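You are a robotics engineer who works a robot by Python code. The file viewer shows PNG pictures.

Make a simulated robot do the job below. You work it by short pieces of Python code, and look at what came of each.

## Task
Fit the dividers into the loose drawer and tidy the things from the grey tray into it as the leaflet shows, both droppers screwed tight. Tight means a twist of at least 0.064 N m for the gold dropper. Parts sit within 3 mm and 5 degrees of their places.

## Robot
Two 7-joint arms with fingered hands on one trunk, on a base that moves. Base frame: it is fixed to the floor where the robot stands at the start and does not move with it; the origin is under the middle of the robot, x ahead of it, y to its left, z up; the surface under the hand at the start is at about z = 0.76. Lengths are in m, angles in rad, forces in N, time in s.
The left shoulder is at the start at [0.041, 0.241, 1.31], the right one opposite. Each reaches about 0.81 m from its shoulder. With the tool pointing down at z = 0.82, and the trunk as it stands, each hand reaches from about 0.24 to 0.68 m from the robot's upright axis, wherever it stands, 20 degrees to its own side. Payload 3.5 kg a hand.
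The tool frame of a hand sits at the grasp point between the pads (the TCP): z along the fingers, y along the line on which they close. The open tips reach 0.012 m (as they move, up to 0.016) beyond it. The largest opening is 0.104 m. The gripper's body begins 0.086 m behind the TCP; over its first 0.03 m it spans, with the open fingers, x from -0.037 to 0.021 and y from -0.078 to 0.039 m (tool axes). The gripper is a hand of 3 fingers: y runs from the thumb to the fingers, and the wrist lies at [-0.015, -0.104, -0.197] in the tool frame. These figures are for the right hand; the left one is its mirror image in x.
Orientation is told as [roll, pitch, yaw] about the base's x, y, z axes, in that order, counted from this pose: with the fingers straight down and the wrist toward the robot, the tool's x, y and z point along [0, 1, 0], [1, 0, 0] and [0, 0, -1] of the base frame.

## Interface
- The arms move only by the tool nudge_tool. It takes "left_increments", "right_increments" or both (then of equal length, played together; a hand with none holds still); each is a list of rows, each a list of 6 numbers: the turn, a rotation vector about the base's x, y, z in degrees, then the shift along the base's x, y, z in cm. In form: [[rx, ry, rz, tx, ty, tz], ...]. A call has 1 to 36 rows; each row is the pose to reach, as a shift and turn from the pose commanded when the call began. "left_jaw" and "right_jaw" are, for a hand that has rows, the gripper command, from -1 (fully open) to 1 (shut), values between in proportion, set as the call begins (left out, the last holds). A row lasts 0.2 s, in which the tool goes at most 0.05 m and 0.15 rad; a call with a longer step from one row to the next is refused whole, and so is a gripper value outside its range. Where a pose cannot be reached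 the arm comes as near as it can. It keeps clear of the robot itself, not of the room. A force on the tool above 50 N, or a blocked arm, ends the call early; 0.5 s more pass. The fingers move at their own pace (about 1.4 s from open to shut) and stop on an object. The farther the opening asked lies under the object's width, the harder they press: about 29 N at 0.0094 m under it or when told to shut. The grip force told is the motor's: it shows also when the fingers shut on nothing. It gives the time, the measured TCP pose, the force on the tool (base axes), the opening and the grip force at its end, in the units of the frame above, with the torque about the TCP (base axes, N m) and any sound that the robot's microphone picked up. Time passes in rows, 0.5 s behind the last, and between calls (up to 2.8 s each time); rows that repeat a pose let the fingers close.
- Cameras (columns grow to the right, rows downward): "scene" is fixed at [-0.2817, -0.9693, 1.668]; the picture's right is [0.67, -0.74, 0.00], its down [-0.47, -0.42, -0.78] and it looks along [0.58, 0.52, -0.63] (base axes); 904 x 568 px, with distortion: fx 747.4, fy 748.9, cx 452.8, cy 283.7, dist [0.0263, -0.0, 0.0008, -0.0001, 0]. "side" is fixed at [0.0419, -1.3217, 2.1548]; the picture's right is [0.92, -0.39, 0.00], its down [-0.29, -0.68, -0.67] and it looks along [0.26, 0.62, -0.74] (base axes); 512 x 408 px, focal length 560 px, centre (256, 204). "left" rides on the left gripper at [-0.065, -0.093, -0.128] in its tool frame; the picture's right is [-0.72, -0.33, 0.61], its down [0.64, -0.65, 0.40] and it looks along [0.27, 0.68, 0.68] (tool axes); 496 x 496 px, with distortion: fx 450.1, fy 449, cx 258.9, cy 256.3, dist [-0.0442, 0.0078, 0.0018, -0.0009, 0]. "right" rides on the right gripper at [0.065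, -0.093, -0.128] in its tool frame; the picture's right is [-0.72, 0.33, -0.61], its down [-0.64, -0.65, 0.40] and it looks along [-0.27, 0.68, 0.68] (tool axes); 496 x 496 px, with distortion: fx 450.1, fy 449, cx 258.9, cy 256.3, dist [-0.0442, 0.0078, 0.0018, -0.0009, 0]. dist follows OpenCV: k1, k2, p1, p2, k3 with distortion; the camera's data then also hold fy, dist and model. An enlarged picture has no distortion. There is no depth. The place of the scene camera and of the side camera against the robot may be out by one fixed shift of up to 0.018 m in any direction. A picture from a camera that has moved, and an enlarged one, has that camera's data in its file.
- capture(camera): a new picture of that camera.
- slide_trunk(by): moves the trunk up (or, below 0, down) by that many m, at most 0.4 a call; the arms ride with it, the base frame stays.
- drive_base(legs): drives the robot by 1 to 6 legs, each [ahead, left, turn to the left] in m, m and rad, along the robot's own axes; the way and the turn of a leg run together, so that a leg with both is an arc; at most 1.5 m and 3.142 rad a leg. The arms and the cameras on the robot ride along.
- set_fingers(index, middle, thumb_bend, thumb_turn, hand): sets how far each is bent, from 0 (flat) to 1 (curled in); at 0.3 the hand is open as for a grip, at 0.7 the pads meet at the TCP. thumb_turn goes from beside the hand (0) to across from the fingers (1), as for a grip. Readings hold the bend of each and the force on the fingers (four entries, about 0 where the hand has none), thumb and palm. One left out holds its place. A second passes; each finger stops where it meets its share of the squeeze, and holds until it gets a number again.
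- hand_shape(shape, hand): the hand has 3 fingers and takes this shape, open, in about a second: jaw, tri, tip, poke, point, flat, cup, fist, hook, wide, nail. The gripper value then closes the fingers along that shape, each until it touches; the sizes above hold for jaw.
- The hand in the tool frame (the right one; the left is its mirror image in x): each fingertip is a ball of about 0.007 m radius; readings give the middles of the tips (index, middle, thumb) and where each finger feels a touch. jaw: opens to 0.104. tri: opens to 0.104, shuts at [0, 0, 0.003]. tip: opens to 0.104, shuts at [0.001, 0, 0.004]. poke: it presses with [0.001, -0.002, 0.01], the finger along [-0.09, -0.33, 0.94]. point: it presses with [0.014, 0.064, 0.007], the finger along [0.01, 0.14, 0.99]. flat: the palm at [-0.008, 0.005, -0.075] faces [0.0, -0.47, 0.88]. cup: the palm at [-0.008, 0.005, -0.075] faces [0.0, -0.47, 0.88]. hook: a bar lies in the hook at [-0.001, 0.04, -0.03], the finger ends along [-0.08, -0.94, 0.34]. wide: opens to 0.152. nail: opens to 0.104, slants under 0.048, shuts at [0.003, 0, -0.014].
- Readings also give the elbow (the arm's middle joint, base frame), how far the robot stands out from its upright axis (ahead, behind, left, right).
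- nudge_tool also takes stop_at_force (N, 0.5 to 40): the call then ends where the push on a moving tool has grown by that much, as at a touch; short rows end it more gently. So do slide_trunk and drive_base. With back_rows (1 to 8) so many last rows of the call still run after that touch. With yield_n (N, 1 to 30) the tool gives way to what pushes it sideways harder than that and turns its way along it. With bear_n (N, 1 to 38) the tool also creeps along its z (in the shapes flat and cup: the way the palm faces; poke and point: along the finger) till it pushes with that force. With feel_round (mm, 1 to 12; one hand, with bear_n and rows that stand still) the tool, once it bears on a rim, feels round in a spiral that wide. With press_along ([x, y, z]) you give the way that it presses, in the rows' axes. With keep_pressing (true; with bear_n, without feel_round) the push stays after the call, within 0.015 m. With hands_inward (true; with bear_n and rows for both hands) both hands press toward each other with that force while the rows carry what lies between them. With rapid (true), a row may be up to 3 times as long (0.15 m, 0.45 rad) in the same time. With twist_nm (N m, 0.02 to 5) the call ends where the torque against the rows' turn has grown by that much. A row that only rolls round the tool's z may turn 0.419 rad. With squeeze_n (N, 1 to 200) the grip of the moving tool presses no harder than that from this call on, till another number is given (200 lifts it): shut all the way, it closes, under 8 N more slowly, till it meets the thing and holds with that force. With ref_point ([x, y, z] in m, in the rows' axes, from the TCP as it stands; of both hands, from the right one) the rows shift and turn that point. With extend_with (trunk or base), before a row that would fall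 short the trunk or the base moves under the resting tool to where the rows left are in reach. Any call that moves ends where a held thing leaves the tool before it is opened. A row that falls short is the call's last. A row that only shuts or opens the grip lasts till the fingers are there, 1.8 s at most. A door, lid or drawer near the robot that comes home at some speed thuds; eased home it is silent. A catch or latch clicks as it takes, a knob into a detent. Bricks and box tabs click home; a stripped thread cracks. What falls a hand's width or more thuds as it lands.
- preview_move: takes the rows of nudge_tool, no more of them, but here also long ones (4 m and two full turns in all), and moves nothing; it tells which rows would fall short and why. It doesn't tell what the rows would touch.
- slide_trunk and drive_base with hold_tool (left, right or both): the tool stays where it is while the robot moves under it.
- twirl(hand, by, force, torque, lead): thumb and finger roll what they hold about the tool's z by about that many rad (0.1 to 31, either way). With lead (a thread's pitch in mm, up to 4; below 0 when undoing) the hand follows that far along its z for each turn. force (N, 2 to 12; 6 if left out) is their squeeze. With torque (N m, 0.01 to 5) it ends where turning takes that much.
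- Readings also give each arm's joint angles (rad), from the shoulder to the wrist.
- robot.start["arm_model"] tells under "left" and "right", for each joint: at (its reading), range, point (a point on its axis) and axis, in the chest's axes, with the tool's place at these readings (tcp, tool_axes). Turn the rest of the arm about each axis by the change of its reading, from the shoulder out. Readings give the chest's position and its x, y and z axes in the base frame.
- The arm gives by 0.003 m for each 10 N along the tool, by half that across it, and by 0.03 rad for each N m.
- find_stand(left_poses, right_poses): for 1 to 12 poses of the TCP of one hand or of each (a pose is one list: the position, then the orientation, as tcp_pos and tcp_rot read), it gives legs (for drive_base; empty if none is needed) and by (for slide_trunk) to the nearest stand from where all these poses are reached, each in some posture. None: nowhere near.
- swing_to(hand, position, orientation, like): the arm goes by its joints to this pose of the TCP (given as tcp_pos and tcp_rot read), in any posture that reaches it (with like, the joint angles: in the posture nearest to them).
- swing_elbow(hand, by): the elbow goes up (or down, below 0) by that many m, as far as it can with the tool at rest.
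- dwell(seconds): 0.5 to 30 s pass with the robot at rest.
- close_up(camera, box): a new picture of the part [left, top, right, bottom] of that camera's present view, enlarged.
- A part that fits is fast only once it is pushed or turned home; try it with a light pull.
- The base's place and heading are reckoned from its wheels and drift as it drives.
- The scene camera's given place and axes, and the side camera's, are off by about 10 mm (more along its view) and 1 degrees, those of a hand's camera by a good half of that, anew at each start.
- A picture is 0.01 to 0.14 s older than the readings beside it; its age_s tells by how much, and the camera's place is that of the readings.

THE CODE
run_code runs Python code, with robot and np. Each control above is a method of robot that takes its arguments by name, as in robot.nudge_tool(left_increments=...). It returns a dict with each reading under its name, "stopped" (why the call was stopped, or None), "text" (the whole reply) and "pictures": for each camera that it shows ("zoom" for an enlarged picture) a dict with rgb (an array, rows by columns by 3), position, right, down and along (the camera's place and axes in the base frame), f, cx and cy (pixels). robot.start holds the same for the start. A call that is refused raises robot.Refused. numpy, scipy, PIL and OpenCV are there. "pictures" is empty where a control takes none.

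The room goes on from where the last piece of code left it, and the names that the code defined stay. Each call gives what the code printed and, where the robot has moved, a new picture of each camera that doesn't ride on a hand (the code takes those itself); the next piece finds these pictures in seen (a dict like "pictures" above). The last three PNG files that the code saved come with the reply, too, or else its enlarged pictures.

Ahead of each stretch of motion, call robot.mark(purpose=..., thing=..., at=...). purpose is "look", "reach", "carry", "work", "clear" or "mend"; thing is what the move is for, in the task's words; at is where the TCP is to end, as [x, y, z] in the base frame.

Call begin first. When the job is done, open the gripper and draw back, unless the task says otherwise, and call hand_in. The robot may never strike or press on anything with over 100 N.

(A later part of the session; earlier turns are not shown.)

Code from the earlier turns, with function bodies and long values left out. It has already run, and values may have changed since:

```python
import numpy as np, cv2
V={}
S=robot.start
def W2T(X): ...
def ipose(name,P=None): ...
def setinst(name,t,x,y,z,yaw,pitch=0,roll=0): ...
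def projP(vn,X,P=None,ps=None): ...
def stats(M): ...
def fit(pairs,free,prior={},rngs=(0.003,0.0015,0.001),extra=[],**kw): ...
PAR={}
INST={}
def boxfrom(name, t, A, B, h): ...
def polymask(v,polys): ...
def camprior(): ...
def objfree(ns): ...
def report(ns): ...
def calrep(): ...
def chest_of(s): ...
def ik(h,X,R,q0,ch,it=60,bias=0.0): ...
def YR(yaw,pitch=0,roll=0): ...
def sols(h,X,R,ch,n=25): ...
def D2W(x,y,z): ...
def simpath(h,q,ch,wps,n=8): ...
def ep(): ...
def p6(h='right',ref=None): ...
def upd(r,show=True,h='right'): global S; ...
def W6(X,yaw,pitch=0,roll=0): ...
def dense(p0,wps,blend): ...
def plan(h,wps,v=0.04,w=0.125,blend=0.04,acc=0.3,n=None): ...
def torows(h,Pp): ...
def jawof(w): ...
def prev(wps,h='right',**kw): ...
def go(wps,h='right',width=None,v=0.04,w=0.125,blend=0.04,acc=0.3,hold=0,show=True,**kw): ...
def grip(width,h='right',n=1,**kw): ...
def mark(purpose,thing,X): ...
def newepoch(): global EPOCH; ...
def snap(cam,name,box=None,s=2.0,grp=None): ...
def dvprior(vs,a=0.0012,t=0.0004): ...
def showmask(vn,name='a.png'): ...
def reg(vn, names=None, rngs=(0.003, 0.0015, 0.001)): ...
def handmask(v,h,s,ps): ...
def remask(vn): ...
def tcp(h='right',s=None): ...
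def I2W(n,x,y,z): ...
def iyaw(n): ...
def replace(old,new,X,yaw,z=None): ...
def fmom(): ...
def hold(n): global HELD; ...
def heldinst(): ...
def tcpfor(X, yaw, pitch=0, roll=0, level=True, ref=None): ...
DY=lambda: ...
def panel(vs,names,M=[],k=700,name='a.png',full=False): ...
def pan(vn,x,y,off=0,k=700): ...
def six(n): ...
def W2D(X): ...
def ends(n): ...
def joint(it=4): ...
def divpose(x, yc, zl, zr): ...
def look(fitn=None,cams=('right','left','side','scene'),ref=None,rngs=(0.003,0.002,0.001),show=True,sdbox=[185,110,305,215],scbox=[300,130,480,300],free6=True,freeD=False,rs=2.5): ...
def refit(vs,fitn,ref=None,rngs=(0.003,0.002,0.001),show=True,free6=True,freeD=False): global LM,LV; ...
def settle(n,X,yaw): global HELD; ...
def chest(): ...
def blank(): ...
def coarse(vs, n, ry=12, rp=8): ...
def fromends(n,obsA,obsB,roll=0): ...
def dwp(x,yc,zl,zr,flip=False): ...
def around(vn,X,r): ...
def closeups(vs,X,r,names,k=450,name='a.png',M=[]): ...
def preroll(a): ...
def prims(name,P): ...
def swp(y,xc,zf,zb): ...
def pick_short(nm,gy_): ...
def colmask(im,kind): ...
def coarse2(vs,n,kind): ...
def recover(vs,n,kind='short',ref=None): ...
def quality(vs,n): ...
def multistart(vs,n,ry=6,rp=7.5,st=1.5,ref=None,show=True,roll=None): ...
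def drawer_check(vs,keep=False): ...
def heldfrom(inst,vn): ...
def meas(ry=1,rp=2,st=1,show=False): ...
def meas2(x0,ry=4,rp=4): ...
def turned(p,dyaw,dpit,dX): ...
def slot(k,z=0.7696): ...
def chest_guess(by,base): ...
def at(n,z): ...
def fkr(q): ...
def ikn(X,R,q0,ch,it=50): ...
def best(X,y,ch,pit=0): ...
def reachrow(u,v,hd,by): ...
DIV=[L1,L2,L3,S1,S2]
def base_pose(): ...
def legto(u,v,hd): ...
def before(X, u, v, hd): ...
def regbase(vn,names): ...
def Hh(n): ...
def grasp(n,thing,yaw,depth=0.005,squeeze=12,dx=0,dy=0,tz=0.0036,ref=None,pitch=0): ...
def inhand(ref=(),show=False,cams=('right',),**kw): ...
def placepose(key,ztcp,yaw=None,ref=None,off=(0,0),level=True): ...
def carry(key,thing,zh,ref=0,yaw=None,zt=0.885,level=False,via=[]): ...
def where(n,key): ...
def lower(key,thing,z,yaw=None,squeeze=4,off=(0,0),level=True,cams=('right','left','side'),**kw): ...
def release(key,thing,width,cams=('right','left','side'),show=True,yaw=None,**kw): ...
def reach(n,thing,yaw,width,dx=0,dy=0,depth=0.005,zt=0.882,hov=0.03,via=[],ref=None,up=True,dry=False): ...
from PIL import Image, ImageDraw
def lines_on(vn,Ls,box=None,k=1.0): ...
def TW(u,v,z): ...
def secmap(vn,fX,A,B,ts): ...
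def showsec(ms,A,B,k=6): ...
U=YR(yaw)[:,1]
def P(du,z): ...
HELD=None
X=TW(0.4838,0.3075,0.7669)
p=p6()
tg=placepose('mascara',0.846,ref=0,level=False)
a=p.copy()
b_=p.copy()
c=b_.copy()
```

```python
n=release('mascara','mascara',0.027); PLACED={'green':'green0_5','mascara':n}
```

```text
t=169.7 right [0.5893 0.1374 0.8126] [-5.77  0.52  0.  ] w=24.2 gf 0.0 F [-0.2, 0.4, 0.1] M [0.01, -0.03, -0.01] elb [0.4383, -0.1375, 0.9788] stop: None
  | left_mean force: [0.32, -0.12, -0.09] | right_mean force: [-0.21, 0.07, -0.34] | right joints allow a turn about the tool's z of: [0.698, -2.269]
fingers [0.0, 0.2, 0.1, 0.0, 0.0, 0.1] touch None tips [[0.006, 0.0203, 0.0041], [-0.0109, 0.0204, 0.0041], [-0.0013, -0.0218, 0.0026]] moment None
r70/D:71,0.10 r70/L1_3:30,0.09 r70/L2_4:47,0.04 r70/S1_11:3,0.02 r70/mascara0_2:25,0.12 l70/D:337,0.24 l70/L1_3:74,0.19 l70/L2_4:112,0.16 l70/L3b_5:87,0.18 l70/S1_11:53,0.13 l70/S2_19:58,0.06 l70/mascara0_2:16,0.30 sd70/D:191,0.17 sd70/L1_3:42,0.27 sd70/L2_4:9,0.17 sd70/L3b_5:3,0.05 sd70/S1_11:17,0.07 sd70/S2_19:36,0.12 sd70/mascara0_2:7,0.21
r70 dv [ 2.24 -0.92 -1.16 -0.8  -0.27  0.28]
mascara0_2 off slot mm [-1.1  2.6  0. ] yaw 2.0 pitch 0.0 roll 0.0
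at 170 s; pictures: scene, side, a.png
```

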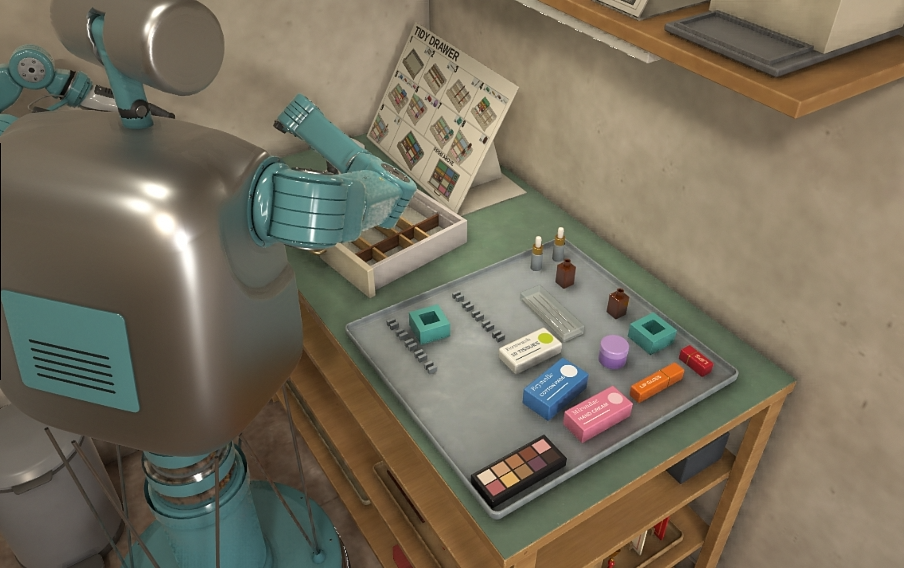

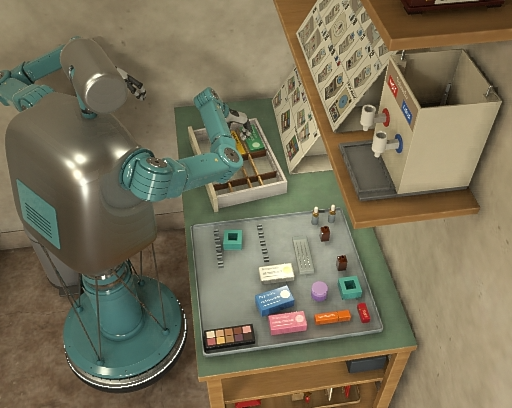

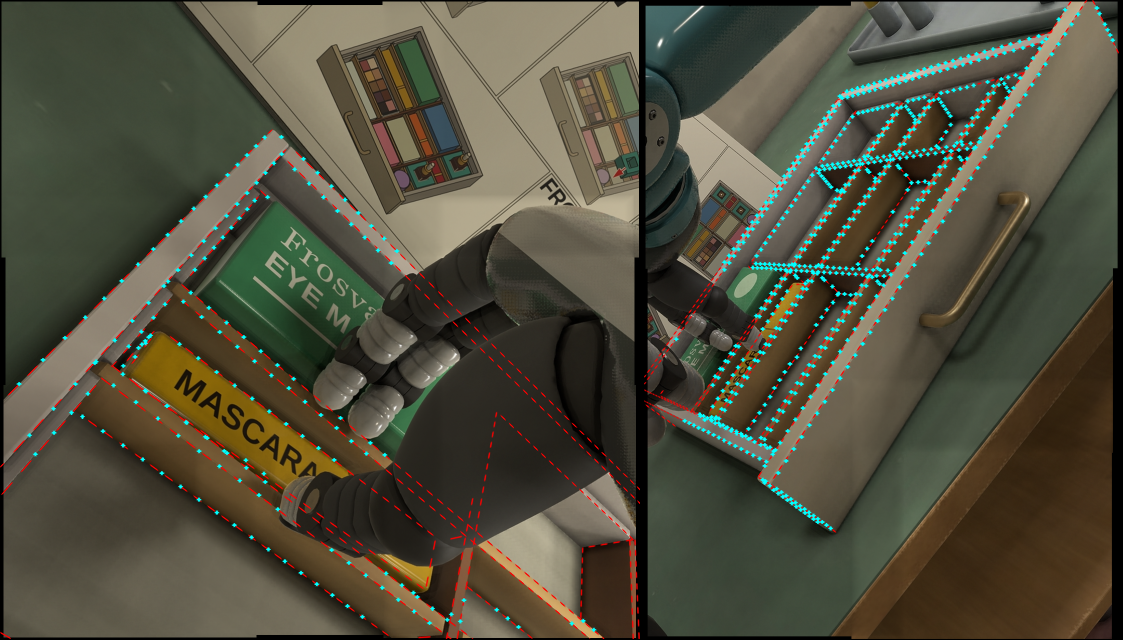

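```python
n=PLACED['mascara']; L=0.134
print({k:round(v*1000,1) for k,v in PAR.items() if k.startswith(INST[n]+':') or k.startswith(INST[n]+'.')}, INST[n])
ims=[]
for X in (I2W(n,-L/2,0,0.02),I2W(n,L/2,0,0.02)):
    closeups(LV,X,0.022,[n,'D']+DIV,k=450,name='t.png'); ims.append(Image.open('t.png').copy())
W=Image.new('RGB',(max(i.width for i in ims),sum(i.height for i in ims))); y=0
for i in ims: W.paste(i,(0,y)); y+=i.height
W.save('t.png')
```

```text
{'mascara.L': np.float64(133.7), 'mascara.W': np.float64(22.3), 'mascara.H': np.float64(22.0), 'mascara.r': 2.0} mascara
at 170 s; pictures: t.png
```

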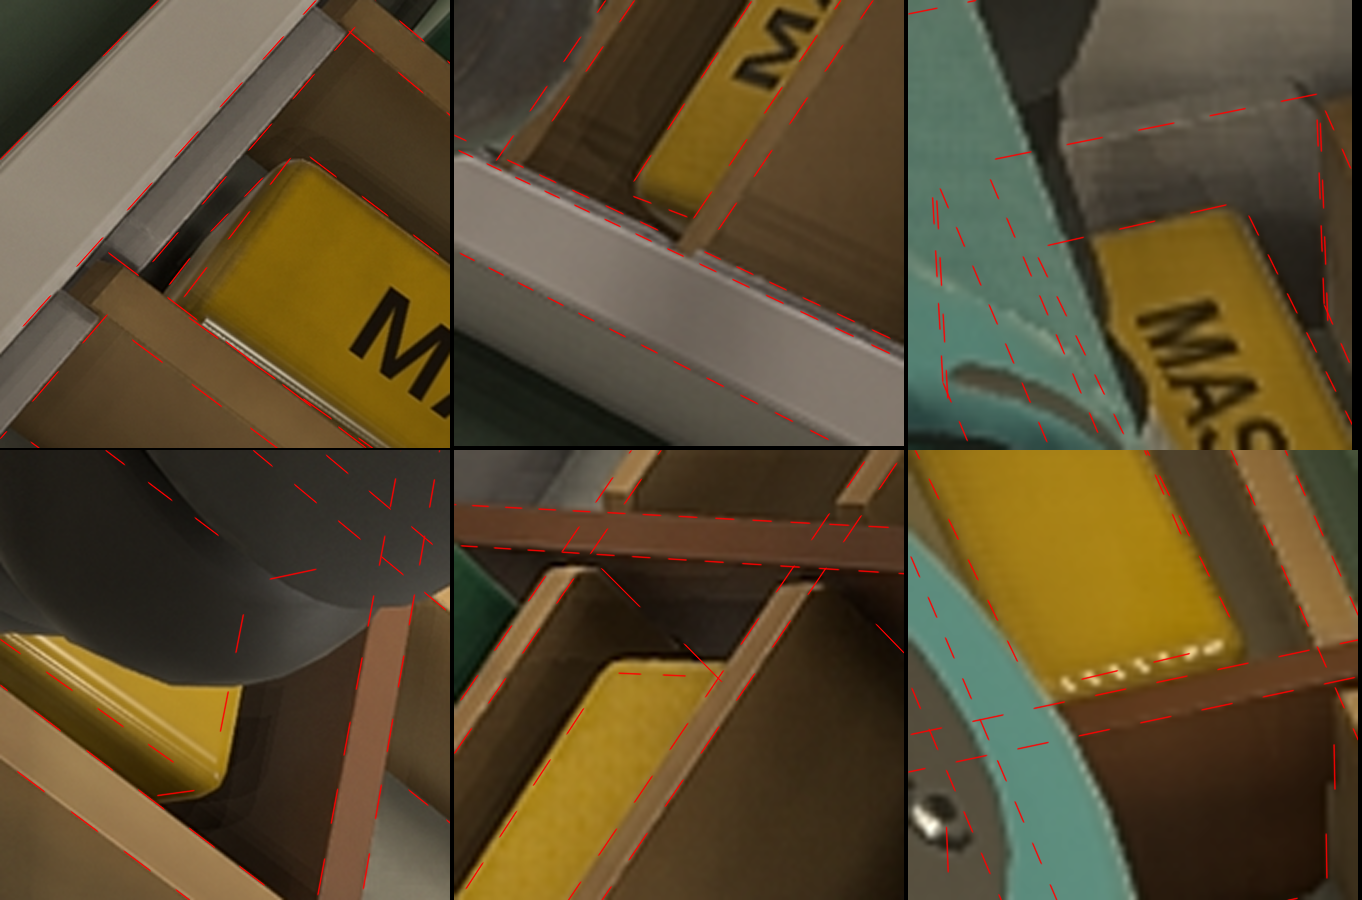

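```python
n=PLACED['mascara']
pairs=[('r70',n),('l70',n),('sd70',n),('r69','mascara0_2')][:3]+[('sd64','mascara0'),('sc64','mascara0')][:0]
# unmask the right end in r70
uv=projP('r70',I2W(n,0.067,-0.004,0.015)[None])[0]; print(uv)
m0=V['r70']['mask'].copy(); yy,xx=np.mgrid[:m0.shape[0],:m0.shape[1]]
uvb=projP('r70',I2W(n,0.067,0.002,0.022)[None])[0]; print(uvb)
V['r70']['mask']=m0&~((np.hypot(xx-uv[0],yy-uv[1])<60)&(yy>uvb[1]+3))
M,sd=fit(pairs,objfree([n])+['mascara.L','mascara.W'],{'mascara.W':(0.0223,0.0004)},rngs=(0.0025,0.0015,0.001)); print(stats(M)); print(PAR['mascara.L'],PAR['mascara.W']); where(n,'mascara')
ims=[]
for X in (I2W(n,-L/2,0,0.02),I2W(n,L/2,0,0.02)):
    closeups(LV,X,0.022,[n],k=450,name='t.png',M=M); ims.append(Image.open('t.png').copy())
W=Image.new('RGB',(max(i.width for i in ims),sum(i.height for i in ims))); y=0
for i in ims: W.paste(i,(0,y)); y+=i.height
W.save('t.png')
```

```text
[ 832.4932 1146.7937]
[ 864.7536 1112.4693]
r70/mascara0_2:28,0.10 l70/mascara0_2:18,0.22 sd70/mascara0_2:7,0.34
0.13536847920265144 0.022228602713236043
mascara0_2 off slot mm [-1.   1.8  0. ] yaw 2.1 pitch 0.0 roll 0.0
at 170 s; pictures: t.png
```

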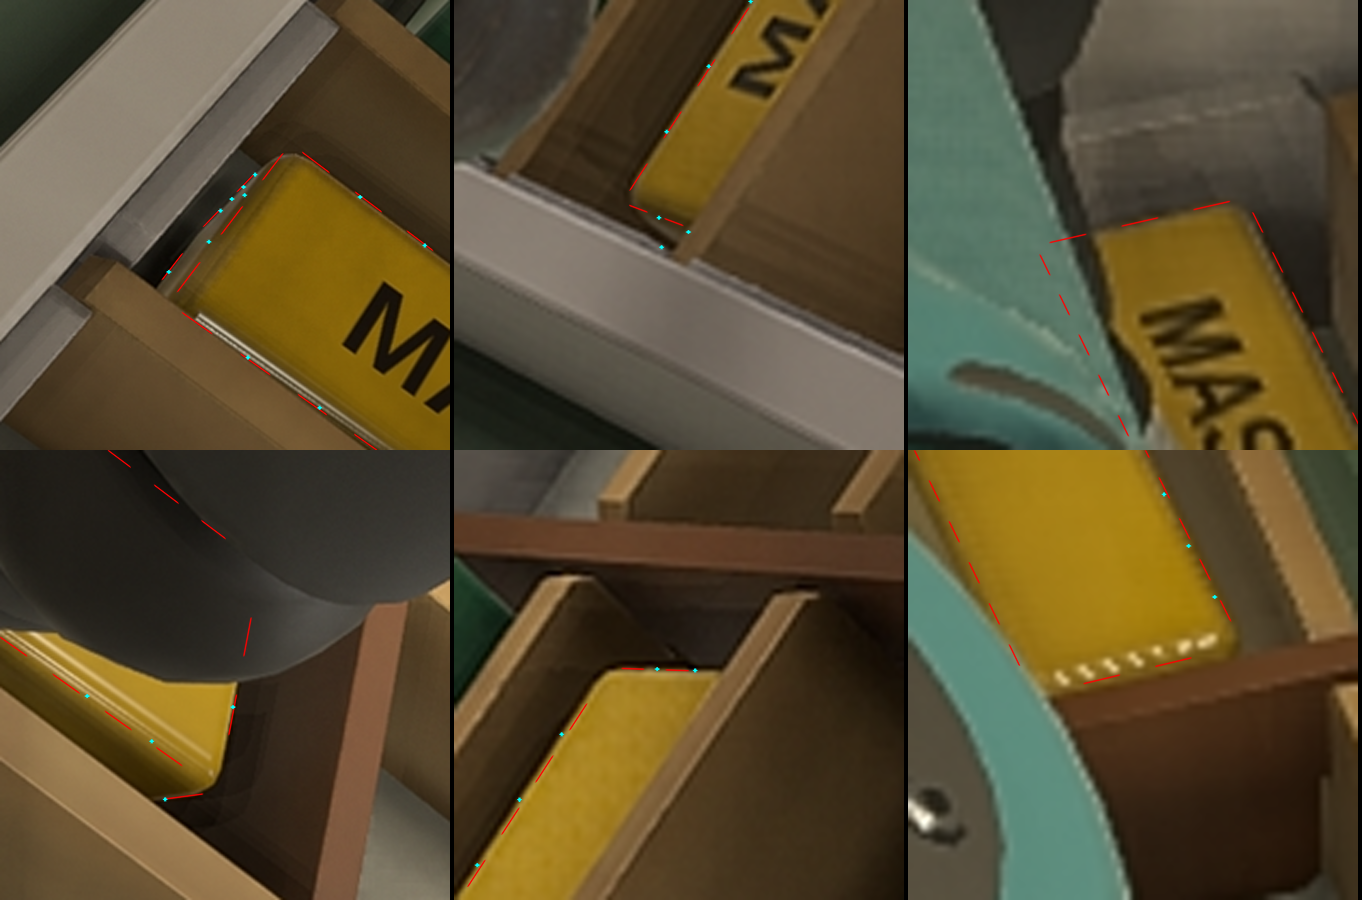

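```python
A=np.arange(0.030,0.070,0.0005); B=np.arange(0.795,0.755,-0.0005)
fX=lambda a,t,b_: TW(t,a,b_)
ms=[secmap('sd64',fX,A,B,np.linspace(0.17,0.21,6)),secmap('sc64',fX,A,B,np.linspace(0.19,0.22,6))]
showsec(ms,A,B)
print(ipose('palette0')[1],iyaw('palette0'))
r=reach('palette0','palette',iyaw('palette0')+90,0.062,depth=0.0045,dry=True)
```

```text
[ 0.2729 -0.5844  0.7669] -14.055015170190396
26 rows: right hand would fall short: row 10, 11, 12, 13, 14, 15, 16, 17, 18, 19, 20, 21, 22, 23, 24, 25, 26 (row 10: joint 4 at its end (1 is at the shoulder); short by 0.027 m and 0.052 rad; another posture of the arm reaches the last pose; with extend_with the robot looks for a place from which the rows are in reach) | right fingertips at the last pose, as now bent (base frame): [[0.274, -0.562, 0.808], [0.291, -0.565, 0.808], [0.271, -0.604, 0.809]]
at 170 s; pictures: scene, side, a.png
```

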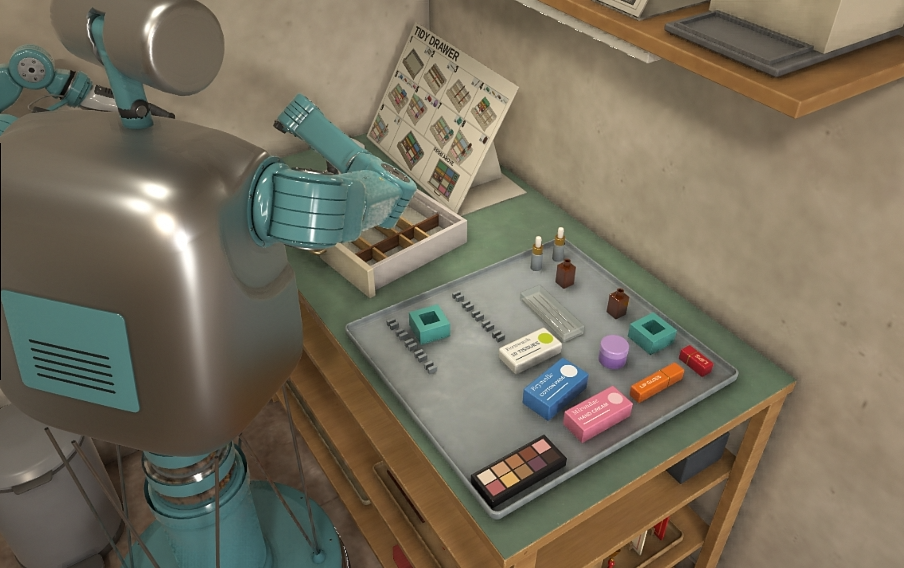

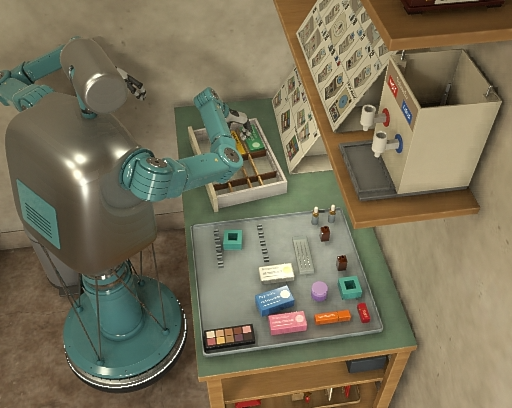

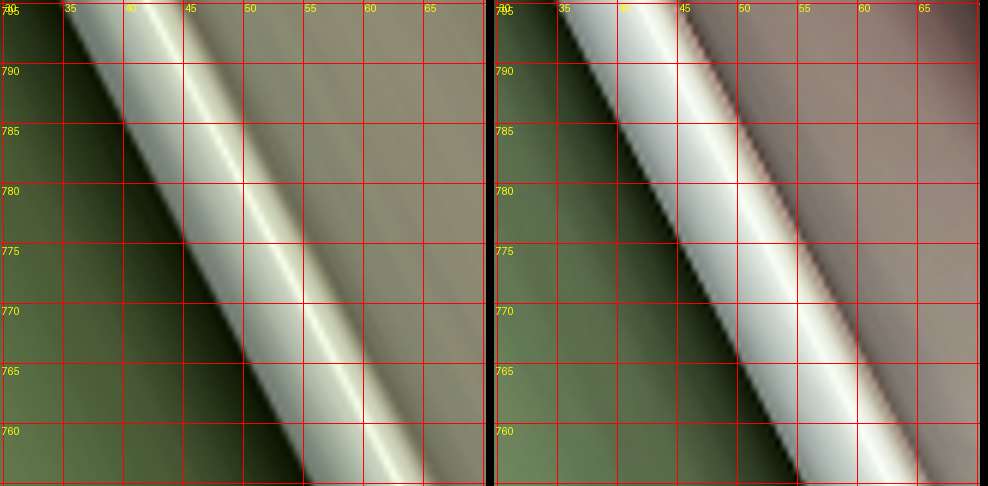

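```python
VIA_PAL=[W6([0.57,-0.22,0.885],12),W6([0.45,-0.48,0.88],50)]
import io,contextlib
r=reach('palette0','palette',iyaw('palette0')+90,0.062,depth=0.0045,dy=0.0025,via=VIA_PAL,zt=0.86,dry=True)
```

```text
27 rows: every row is in reach | right fingertips at the last pose, as now bent (base frame): [[0.275, -0.56, 0.808], [0.291, -0.563, 0.808], [0.272, -0.601, 0.809]]
at 170 s; pictures: scene, side
```

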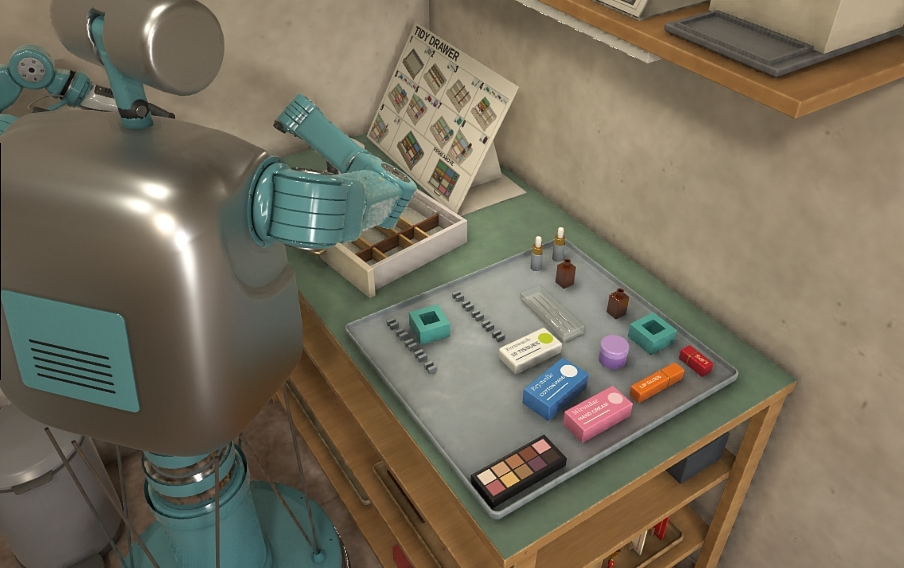

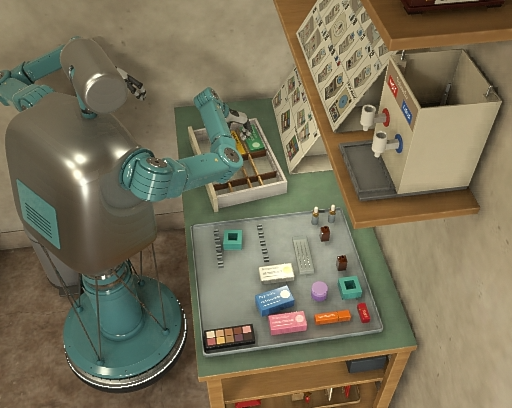

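```python
reach('palette0','palette',iyaw('palette0')+90,None,depth=0.0045,dy=0.0037,via=VIA_PAL,zt=0.86,hov=0.035)
o=ipose('palette0')[1].copy()
look(['palette0'],ref=['blue0','pink0','tissue0'],cams=('right','side','scene'),free6=False,sdbox=[190,250,330,365],scbox=[440,320,660,530],show=True)
print((ipose('palette0')[1]-o)*1000,iyaw('palette0'),p6())
```

```text
t=175.4 right [ 0.2714 -0.5802  0.8167] [75.7  -0.11 -0.11] w=25.4 gf 0.2 F [0.0, -1.2, 0.0] M [0.01, 0.01, 0.0] elb [0.2722, -0.5272, 1.2454] stop: None
  | right joints allow a turn about the tool's z of: [2.443, -2.443]
r71/pink0:3,0.35 r71/palette0:63,0.19 sd71/blue0:52,0.21 sd71/pink0:71,0.14 sd71/tissue0:38,0.07 sd71/palette0:11,0.23 sc71/blue0:1,0.22 sc71/tissue0:11,0.07 sc71/palette0:51,0.20
r71 dv [ 0.76  0.22  1.11 -0.4  -2.42  1.53]
[0.1105 0.1421 0.    ] -13.973630379963417 [ 0.271  -0.5826  0.8182 75.7633 -0.1539 -0.0918]
at 175 s; pictures: scene, side, a.png
```

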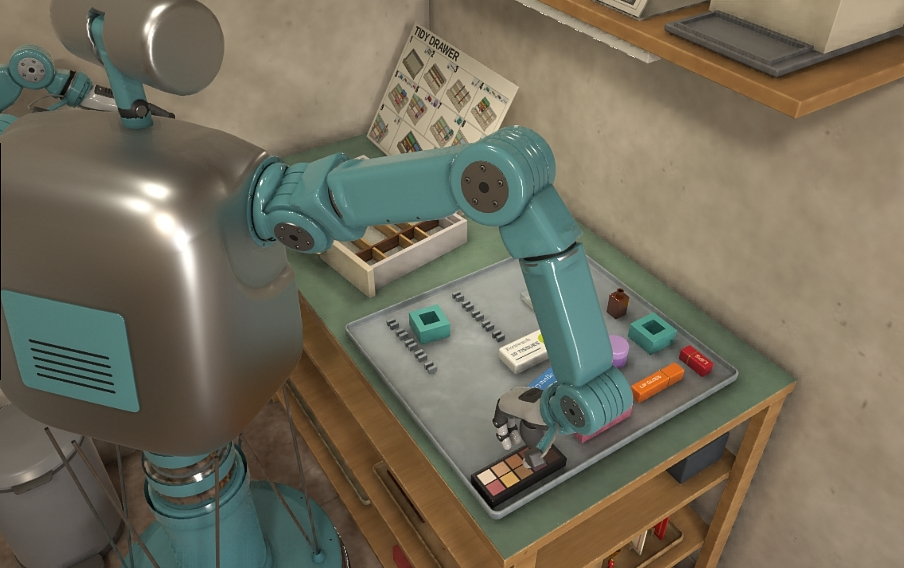

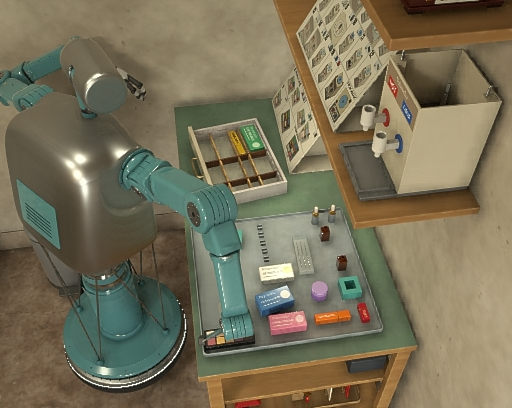

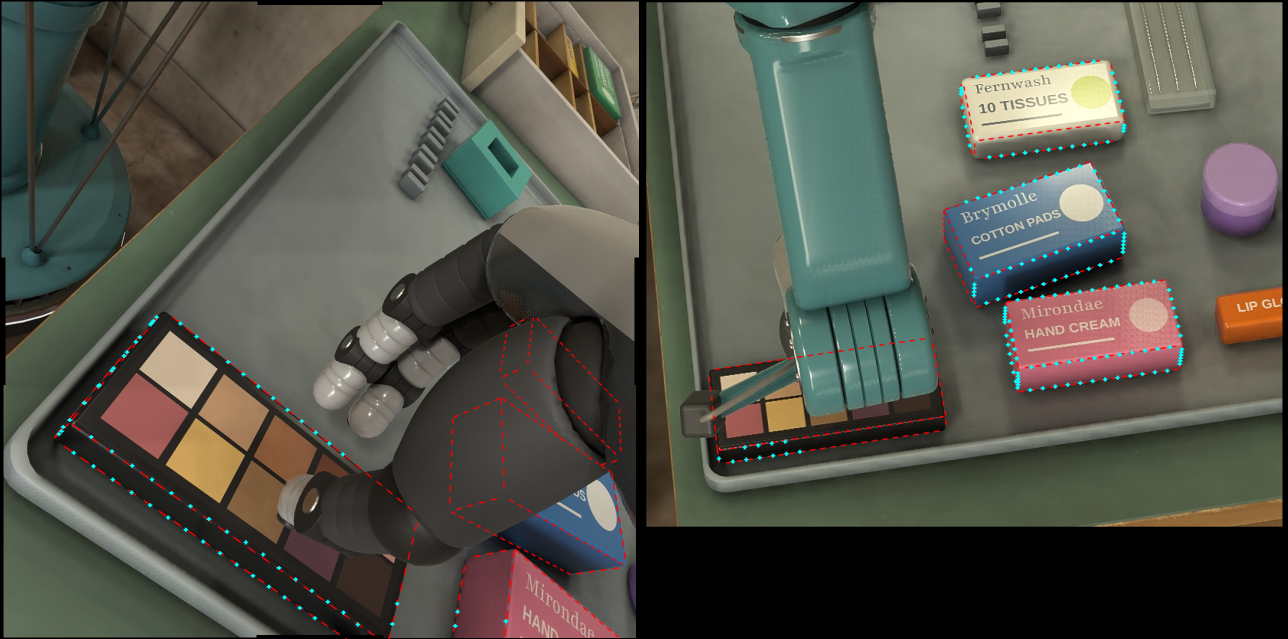

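```python
n='palette0'; yaw=iyaw(n)+90; g=I2W(n,0,0,0); U=YR(yaw)[:,1]
def P(du,z): X=g+U*du; X[2]=z; return W6(X,yaw)
mark('reach','palette',P(0.0095,0.7825)[:3])
go([P(0.0032,0.800),P(0.0032,0.7888),P(0.0075,0.7865),P(0.0095,0.7823)],width=0.062,v=[0.007,0.005,0.003,0.003],blend=0.001,stop_at_force=3); fmom()
print(P(0.0095,0.7823))
X=g+U*0.0043; setinst(n,INST[n],*X,np.radians(iyaw(n)))
look(['palette0'],ref=['blue0','pink0','tissue0'],cams=('right','side','scene'),free6=False,sdbox=[190,250,330,365],scbox=[440,320,660,530],show=True,rngs=(0.004,0.002,0.001))
print(W2T(ipose(n)[1]),iyaw(n),W2T(p6()[:3]))
```

```text
t=177.8 right [ 0.2782 -0.5748  0.7808] [76.27  0.29  0.29] w=61.7 gf 0.1 F [0.7, -0.8, -0.1] M [0.0, -0.03, 0.0] elb [0.2798, -0.5314, 1.2202] stop: None
  | right joints allow a turn about the tool's z of: [2.443, -3.142]
fingers [0.1, 0.0, 0.0, 0.1, 0.0, 0.0] touch None tips [[0.0062, 0.0368, 0.0043], [-0.0107, 0.0381, 0.0037], [-0.0005, -0.0386, 0.0031]] moment None
[ 0.2753 -0.575   0.7823 76.0264  0.      0.    ]
r72/palette0:37,0.09 sd72/blue0:47,0.21 sd72/pink0:71,0.15 sd72/tissue0:38,0.08 sd72/palette0:5,0.03 sc72/blue0:5,0.13 sc72/tissue0:9,0.08 sc72/palette0:35,0.11
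r72 dv [ 0.1  -0.58  0.47 -0.46 -1.02 -0.48]
[0.0946 0.1011 0.7669] -13.740904031325558 [0.0968 0.1045 0.7803]
at 178 s; pictures: scene, side, a.png
```

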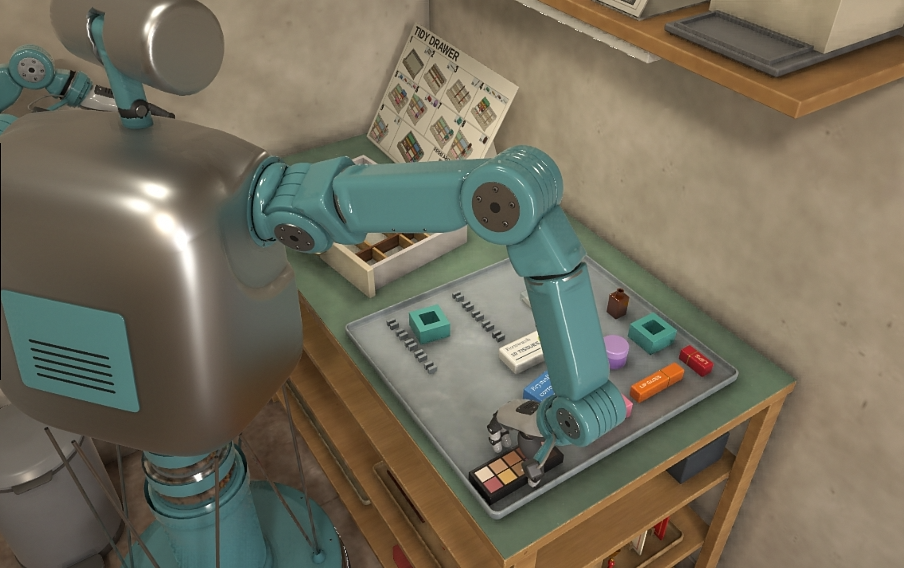

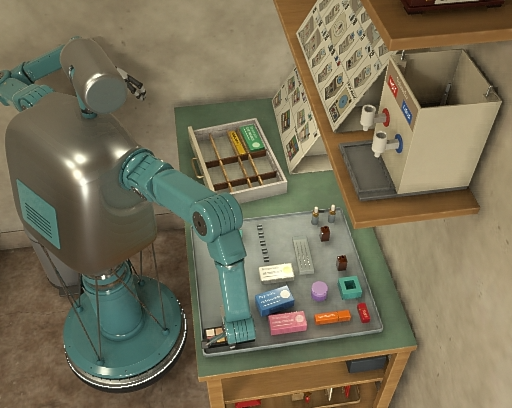

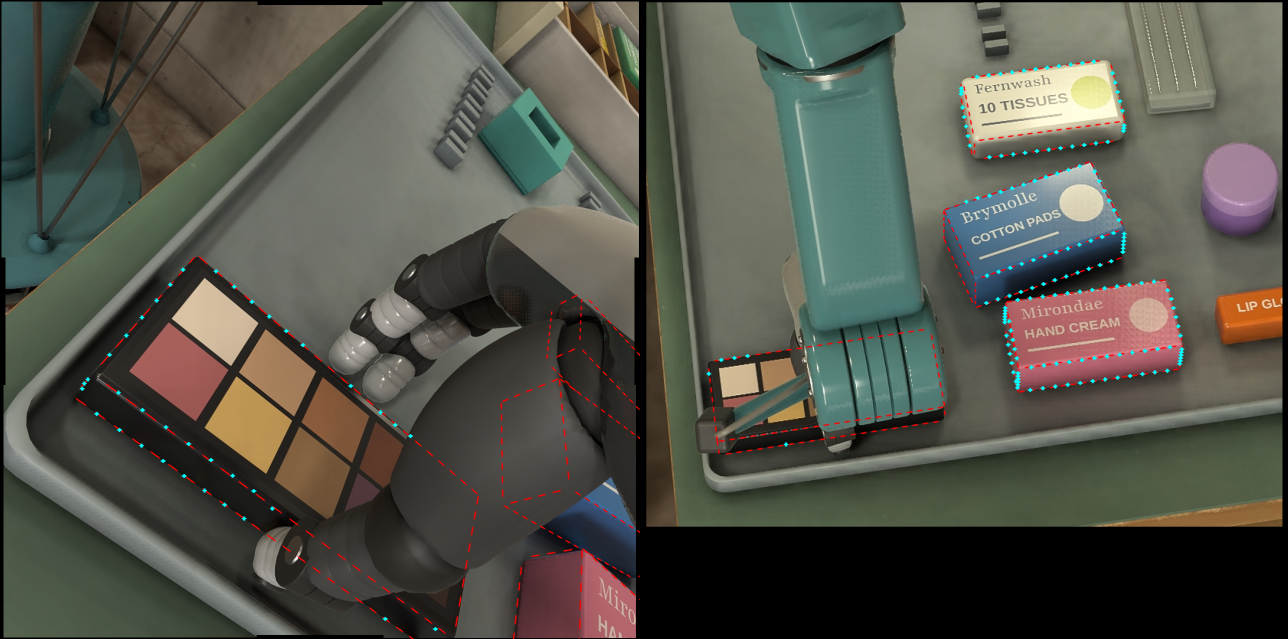

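```python
grip(0.0,squeeze_n=8); fmom()
X=ipose(n)[1]+U*0.0028; setinst(n,INST[n],*X,np.radians(iyaw(n)))
look(['palette0'],ref=['blue0','pink0','tissue0'],cams=('right','side','scene'),free6=False,sdbox=[190,250,330,365],scbox=[440,320,660,530],show=False,rngs=(0.003,0.002,0.001))
hold(n); print(-HELD['R'].T@HELD['t'])
if abs(S['right_grip_width']-0.051)<0.004:
    carry('palette','palette',0.85,via=VIA_PAL[::-1],zt=0.875); fmom()
    look(ref=['D']+DIV+['green0_5'],cams=('right','left','side'),show=True); where(HELD['n'],'palette'); print(-HELD['R'].T@HELD['t'])
```

```text
t=178.9 right [ 0.2782 -0.5751  0.7806] [76.27  0.29  0.29] w=49.2 gf 8.1 F [0.2, 0.4, 0.3] M [0.0, 0.0, 0.01] elb [0.2798, -0.5314, 1.2202] stop: None
  | left_mean force: [0.11, 0.11, -0.14] | right_mean force: [-0.14, -0.04, -0.02] | right_touch: [[0.0063, 0.025, 0.0039], [-0.0106, 0.0262, 0.0042], [0.0001, -0.0295, 0.0025]] | right joints allow a turn about the tool's z of: [2.443, -3.142]
fingers [3.5, 2.2, 0.1, 0.0, 5.7, 0.0] touch [[0.0063, 0.025, 0.0039], [-0.0106, 0.0262, 0.0042], [0.0001, -0.0295, 0.0025]] tips [[0.0057, 0.0309, 0.0035], [-0.0105, 0.0307, 0.0039], [0.0001, -0.0344, 0.0031]] moment 0.0018400000000000005
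r73/pink0:1,0.34 r73/palette0:38,0.08 sd73/blue0:47,0.22 sd73/pink0:71,0.15 sd73/tissue0:38,0.07 sd73/palette0:5,0.07 sc73/blue0:5,0.12 sc73/tissue0:9,0.07 sc73/palette0:28,0.16
r73 dv [ 0.57 -0.32  0.57 -0.23 -0.97 -0.61]
[0.0028 0.001  0.0131]
t=185.2 right [0.5361 0.1372 0.8506] [-6.63 -0.06 -0.29] w=47.9 gf 7.6 F [-0.5, 0.0, -1.1] M [0.0, -0.02, -0.01] elb [0.4658, -0.1366, 1.0478] stop: None
  | right_touch: [[0.0057, 0.0257, 0.004], [-0.0111, 0.0246, 0.0037], [-0.0002, -0.0291, 0.003]] | right joints allow a turn about the tool's z of: [1.047, -2.793]
fingers [4.3, 3.4, 0.0, 0.1, 7.9, 0.0] touch [[0.0057, 0.0257, 0.004], [-0.0111, 0.0246, 0.0037], [-0.0002, -0.0291, 0.003]] tips [[0.0063, 0.0293, 0.0035], [-0.0106, 0.03, 0.0035], [0.0001, -0.0344, 0.0031]] moment 0.011650000000000002
r74/D:94,0.18 r74/L1_3:17,0.43 r74/L2_4:4,0.53 r74/L3b_5:43,0.11 r74/S1_11:4,0.04 r74/green0_5:42,0.15 r74/palette0_1:47,0.23 l74/D:339,0.22 l74/L1_3:38,0.35 l74/L2_4:110,0.17 l74/L3b_5:88,0.17 l74/S1_11:28,0.14 l74/S2_19:58,0.06 l74/green0_5:4,0.04 l74/palette0_1:35,0.33 sd74/D:187,0.17 sd74/L1_3:17,0.36 sd74/L2_4:15,0.18 sd74/L3b_5:11,0.11 sd74/S1_11:11,0.05 sd74/S2_19:53,0.12 sd74/green0_5:25,0.57
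r74 dv [-0.77  2.37 -1.04 -0.73 -0.66 -1.01]
palette0_1 off slot mm [-2.2  3.2 67. ] yaw 0.0 pitch 0.4 roll -3.0
[0.0036 0.0028 0.0132]
at 185 s; pictures: scene, side, a.png
```

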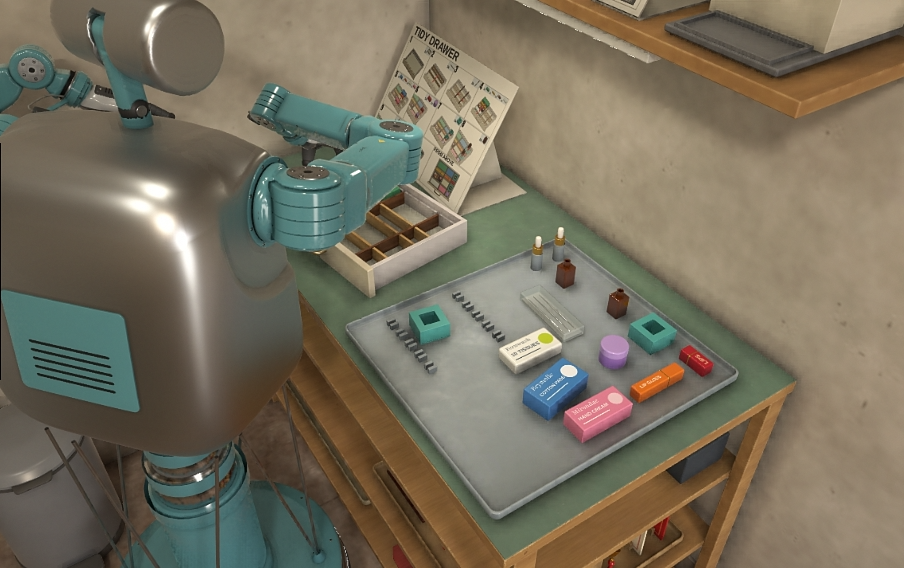

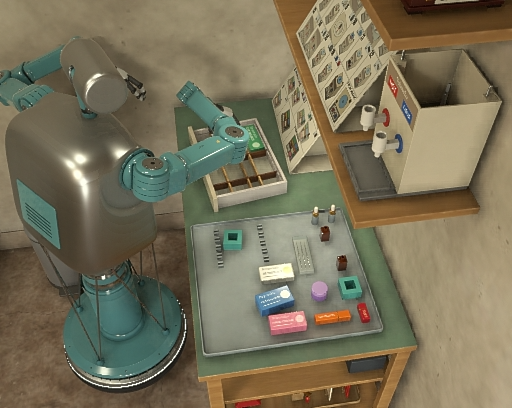

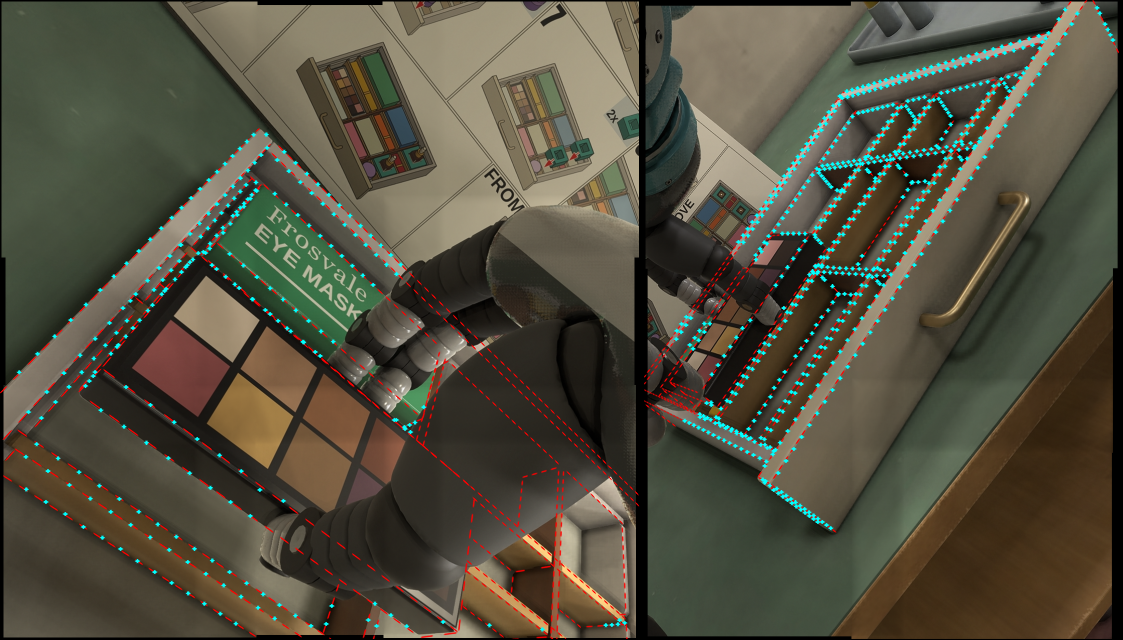

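```python
d=lower('palette','palette',0.8112,squeeze=6,off=(-0.0008,0)); print(p6())
```

```text
t=187.2 right [0.5351 0.1337 0.8137] [-6.86 -2.92 -0.92] w=48.0 gf 5.6 F [0.4, -0.9, -1.3] M [0.01, 0.02, -0.01] elb [0.4585, -0.1411, 1.0277] stop: None
  | right_touch: [[0.0058, 0.025, 0.0038], [-0.0113, 0.0247, 0.0033], [0.0011, -0.0291, 0.0033]] | right joints allow a turn about the tool's z of: [1.047, -2.793]
fingers [3.8, 2.5, 0.0, 0.1, 6.2, 0.0] touch [[0.0058, 0.025, 0.0038], [-0.0113, 0.0247, 0.0033], [0.0011, -0.0291, 0.0033]] tips [[0.0063, 0.0293, 0.0035], [-0.0111, 0.0309, 0.0041], [0.0001, -0.0344, 0.0031]] moment 0.01303
r75/D:94,0.13 r75/L1_3:22,0.17 r75/L2_4:6,0.50 r75/L3b_5:39,0.16 r75/S1_11:1,0.32 r75/palette0_2:37,0.21 l75/D:306,0.22 l75/L1_3:62,0.20 l75/L2_4:61,0.16 l75/L3b_5:82,0.16 l75/S1_11:22,0.14 l75/S2_19:58,0.07 l75/palette0_2:61,0.25 sd75/D:182,0.19 sd75/L1_3:18,0.37 sd75/L2_4:12,0.20 sd75/L3b_5:8,0.08 sd75/S1_11:11,0.09 sd75/S2_19:53,0.12
r75 dv [ 0.62 -2.61  0.17 -0.13 -1.44 -0.84]
palette0_2 off slot mm [-1.4 -0.5 27.6] yaw -0.9 pitch -1.5 roll -0.2
[ 0.5349  0.1323  0.8129 -6.8565 -3.0662 -0.8635]
at 187 s; pictures: scene, side, a.png
```

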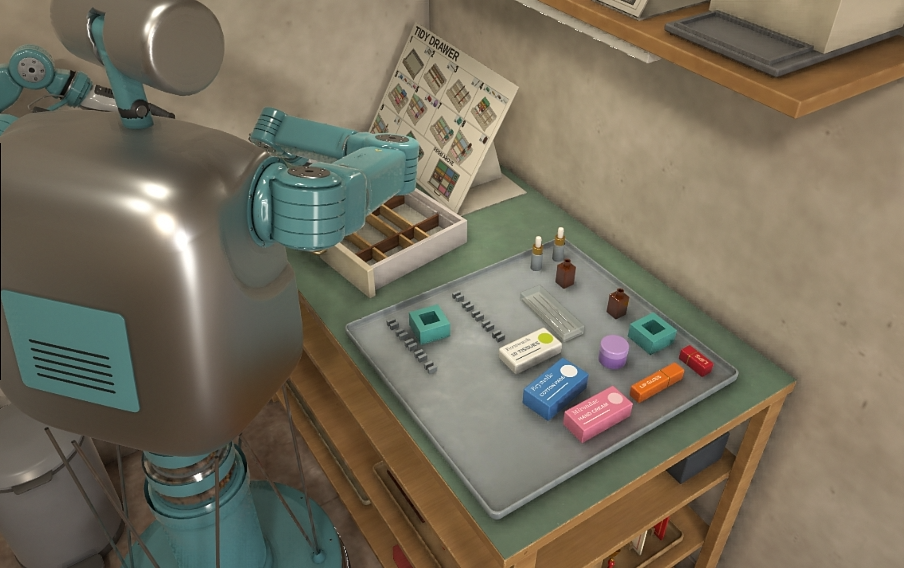

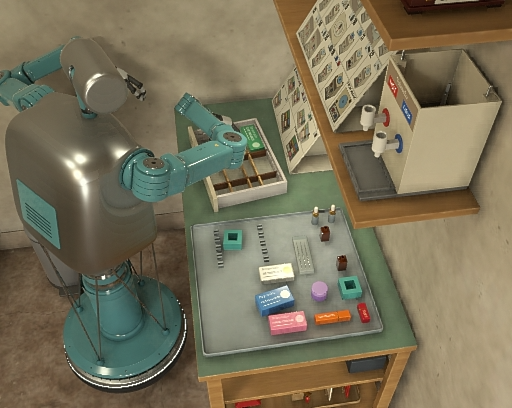

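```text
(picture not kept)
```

```python
def trim(key,thing,z,off=(0,0),yaw=None,level=True,cams=('right','left','side')):
    tg=placepose(key,z,off=off,yaw=yaw,level=level); mark('carry',thing,tg); go([tg],v=0.003,w=0.02,stop_at_force=3); fmom()
    look(ref=['D']+DIV,cams=cams,show=False); blank(); return where(HELD['n'],key)
d=trim('palette','palette',0.8108,off=(-0.0006,0.0006))
if np.hypot(d[0]+0.5,d[1]-0.5)<1.3 and not S['stopped']: PLACED['palette']=release('palette','palette',0.060)
```

```text
t=188.2 right [0.5357 0.1349 0.813 ] [-5.77 -3.15  0.8 ] w=48.0 gf 6.1 F [-0.3, -0.4, -1.3] M [0.01, -0.01, 0.03] elb [0.462, -0.1441, 1.0244] stop: None
  | right_touch: [[0.0058, 0.0249, 0.0037], [-0.0113, 0.0251, 0.0044], [0.0005, -0.0286, 0.0033]] | right joints allow a turn about the tool's z of: [1.222, -2.793]
fingers [3.7, 2.4, 0.0, 0.0, 6.3, 0.1] touch [[0.0058, 0.0249, 0.0037], [-0.0113, 0.0251, 0.0044], [0.0005, -0.0286, 0.0033]] tips [[0.0063, 0.0293, 0.0035], [-0.0111, 0.0309, 0.0041], [0.0001, -0.0344, 0.0031]] moment 0.008809999999999998
r76/D:110,0.19 r76/L1_3:19,0.18 r76/L2_4:11,0.50 r76/L3b_5:40,0.11 r76/S1_11:1,0.15 r76/S2_19:2,0.47 r76/palette0_3:40,0.16 l76/D:299,0.22 l76/L1_3:62,0.20 l76/L2_4:64,0.15 l76/L3b_5:83,0.18 l76/S1_11:25,0.14 l76/S2_19:58,0.06 l76/palette0_3:61,0.14 sd76/D:183,0.20 sd76/L1_3:16,0.38 sd76/L2_4:11,0.18 sd76/L3b_5:8,0.07 sd76/S1_11:10,0.11 sd76/S2_19:52,0.12
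r76 dv [ 0.84  0.23  0.5   1.63 -0.51 -1.71]
palette0_3 off slot mm [ 0.4  0.2 25.9] yaw 0.3 pitch -0.5 roll 2.1
t=189.2 right [0.5359 0.1348 0.8129] [-5.77 -3.15  0.8 ] w=60.7 gf 0.0 F [-0.5, 0.9, -0.3] M [-0.02, 0.01, -0.02] elb [0.462, -0.1441, 1.0244] stop: None
  | left_mean force: [0.08, 0.15, -0.07] | right_mean force: [-0.09, -0.04, -0.62] | right joints allow a turn about the tool's z of: [1.222, -2.793]
fingers [0.0, 0.0, 0.0, 0.0, 0.0, 0.0] touch None tips [[0.0063, 0.0366, 0.005], [-0.0112, 0.0371, 0.0037], [-0.0007, -0.0384, 0.0026]] moment None
r77/D:110,0.22 r77/L1_3:20,0.09 r77/L2_4:39,0.26 r77/L3b_5:38,0.24 r77/S1_11:2,0.64 r77/S2_19:2,0.91 r77/palette0_3:21,0.05 l77/D:299,0.27 l77/L1_3:60,0.19 l77/L2_4:92,0.15 l77/L3b_5:84,0.22 l77/S1_11:38,0.15 l77/S2_19:57,0.06 l77/palette0_3:24,0.04 sd77/D:183,0.19 sd77/L1_3:16,0.38 sd77/L2_4:11,0.18 sd77/L3b_5:8,0.27 sd77/S1_11:10,0.10 sd77/S2_19:52,0.11
r77 dv [ 0.98 -2.34  0.55  1.81 -0.44 -2.29]
palette0_3 off slot mm [-0.7 -0.4  0. ] yaw 1.9 pitch 0.0 roll 0.0
at 189 s; pictures: scene, side, a.png
```

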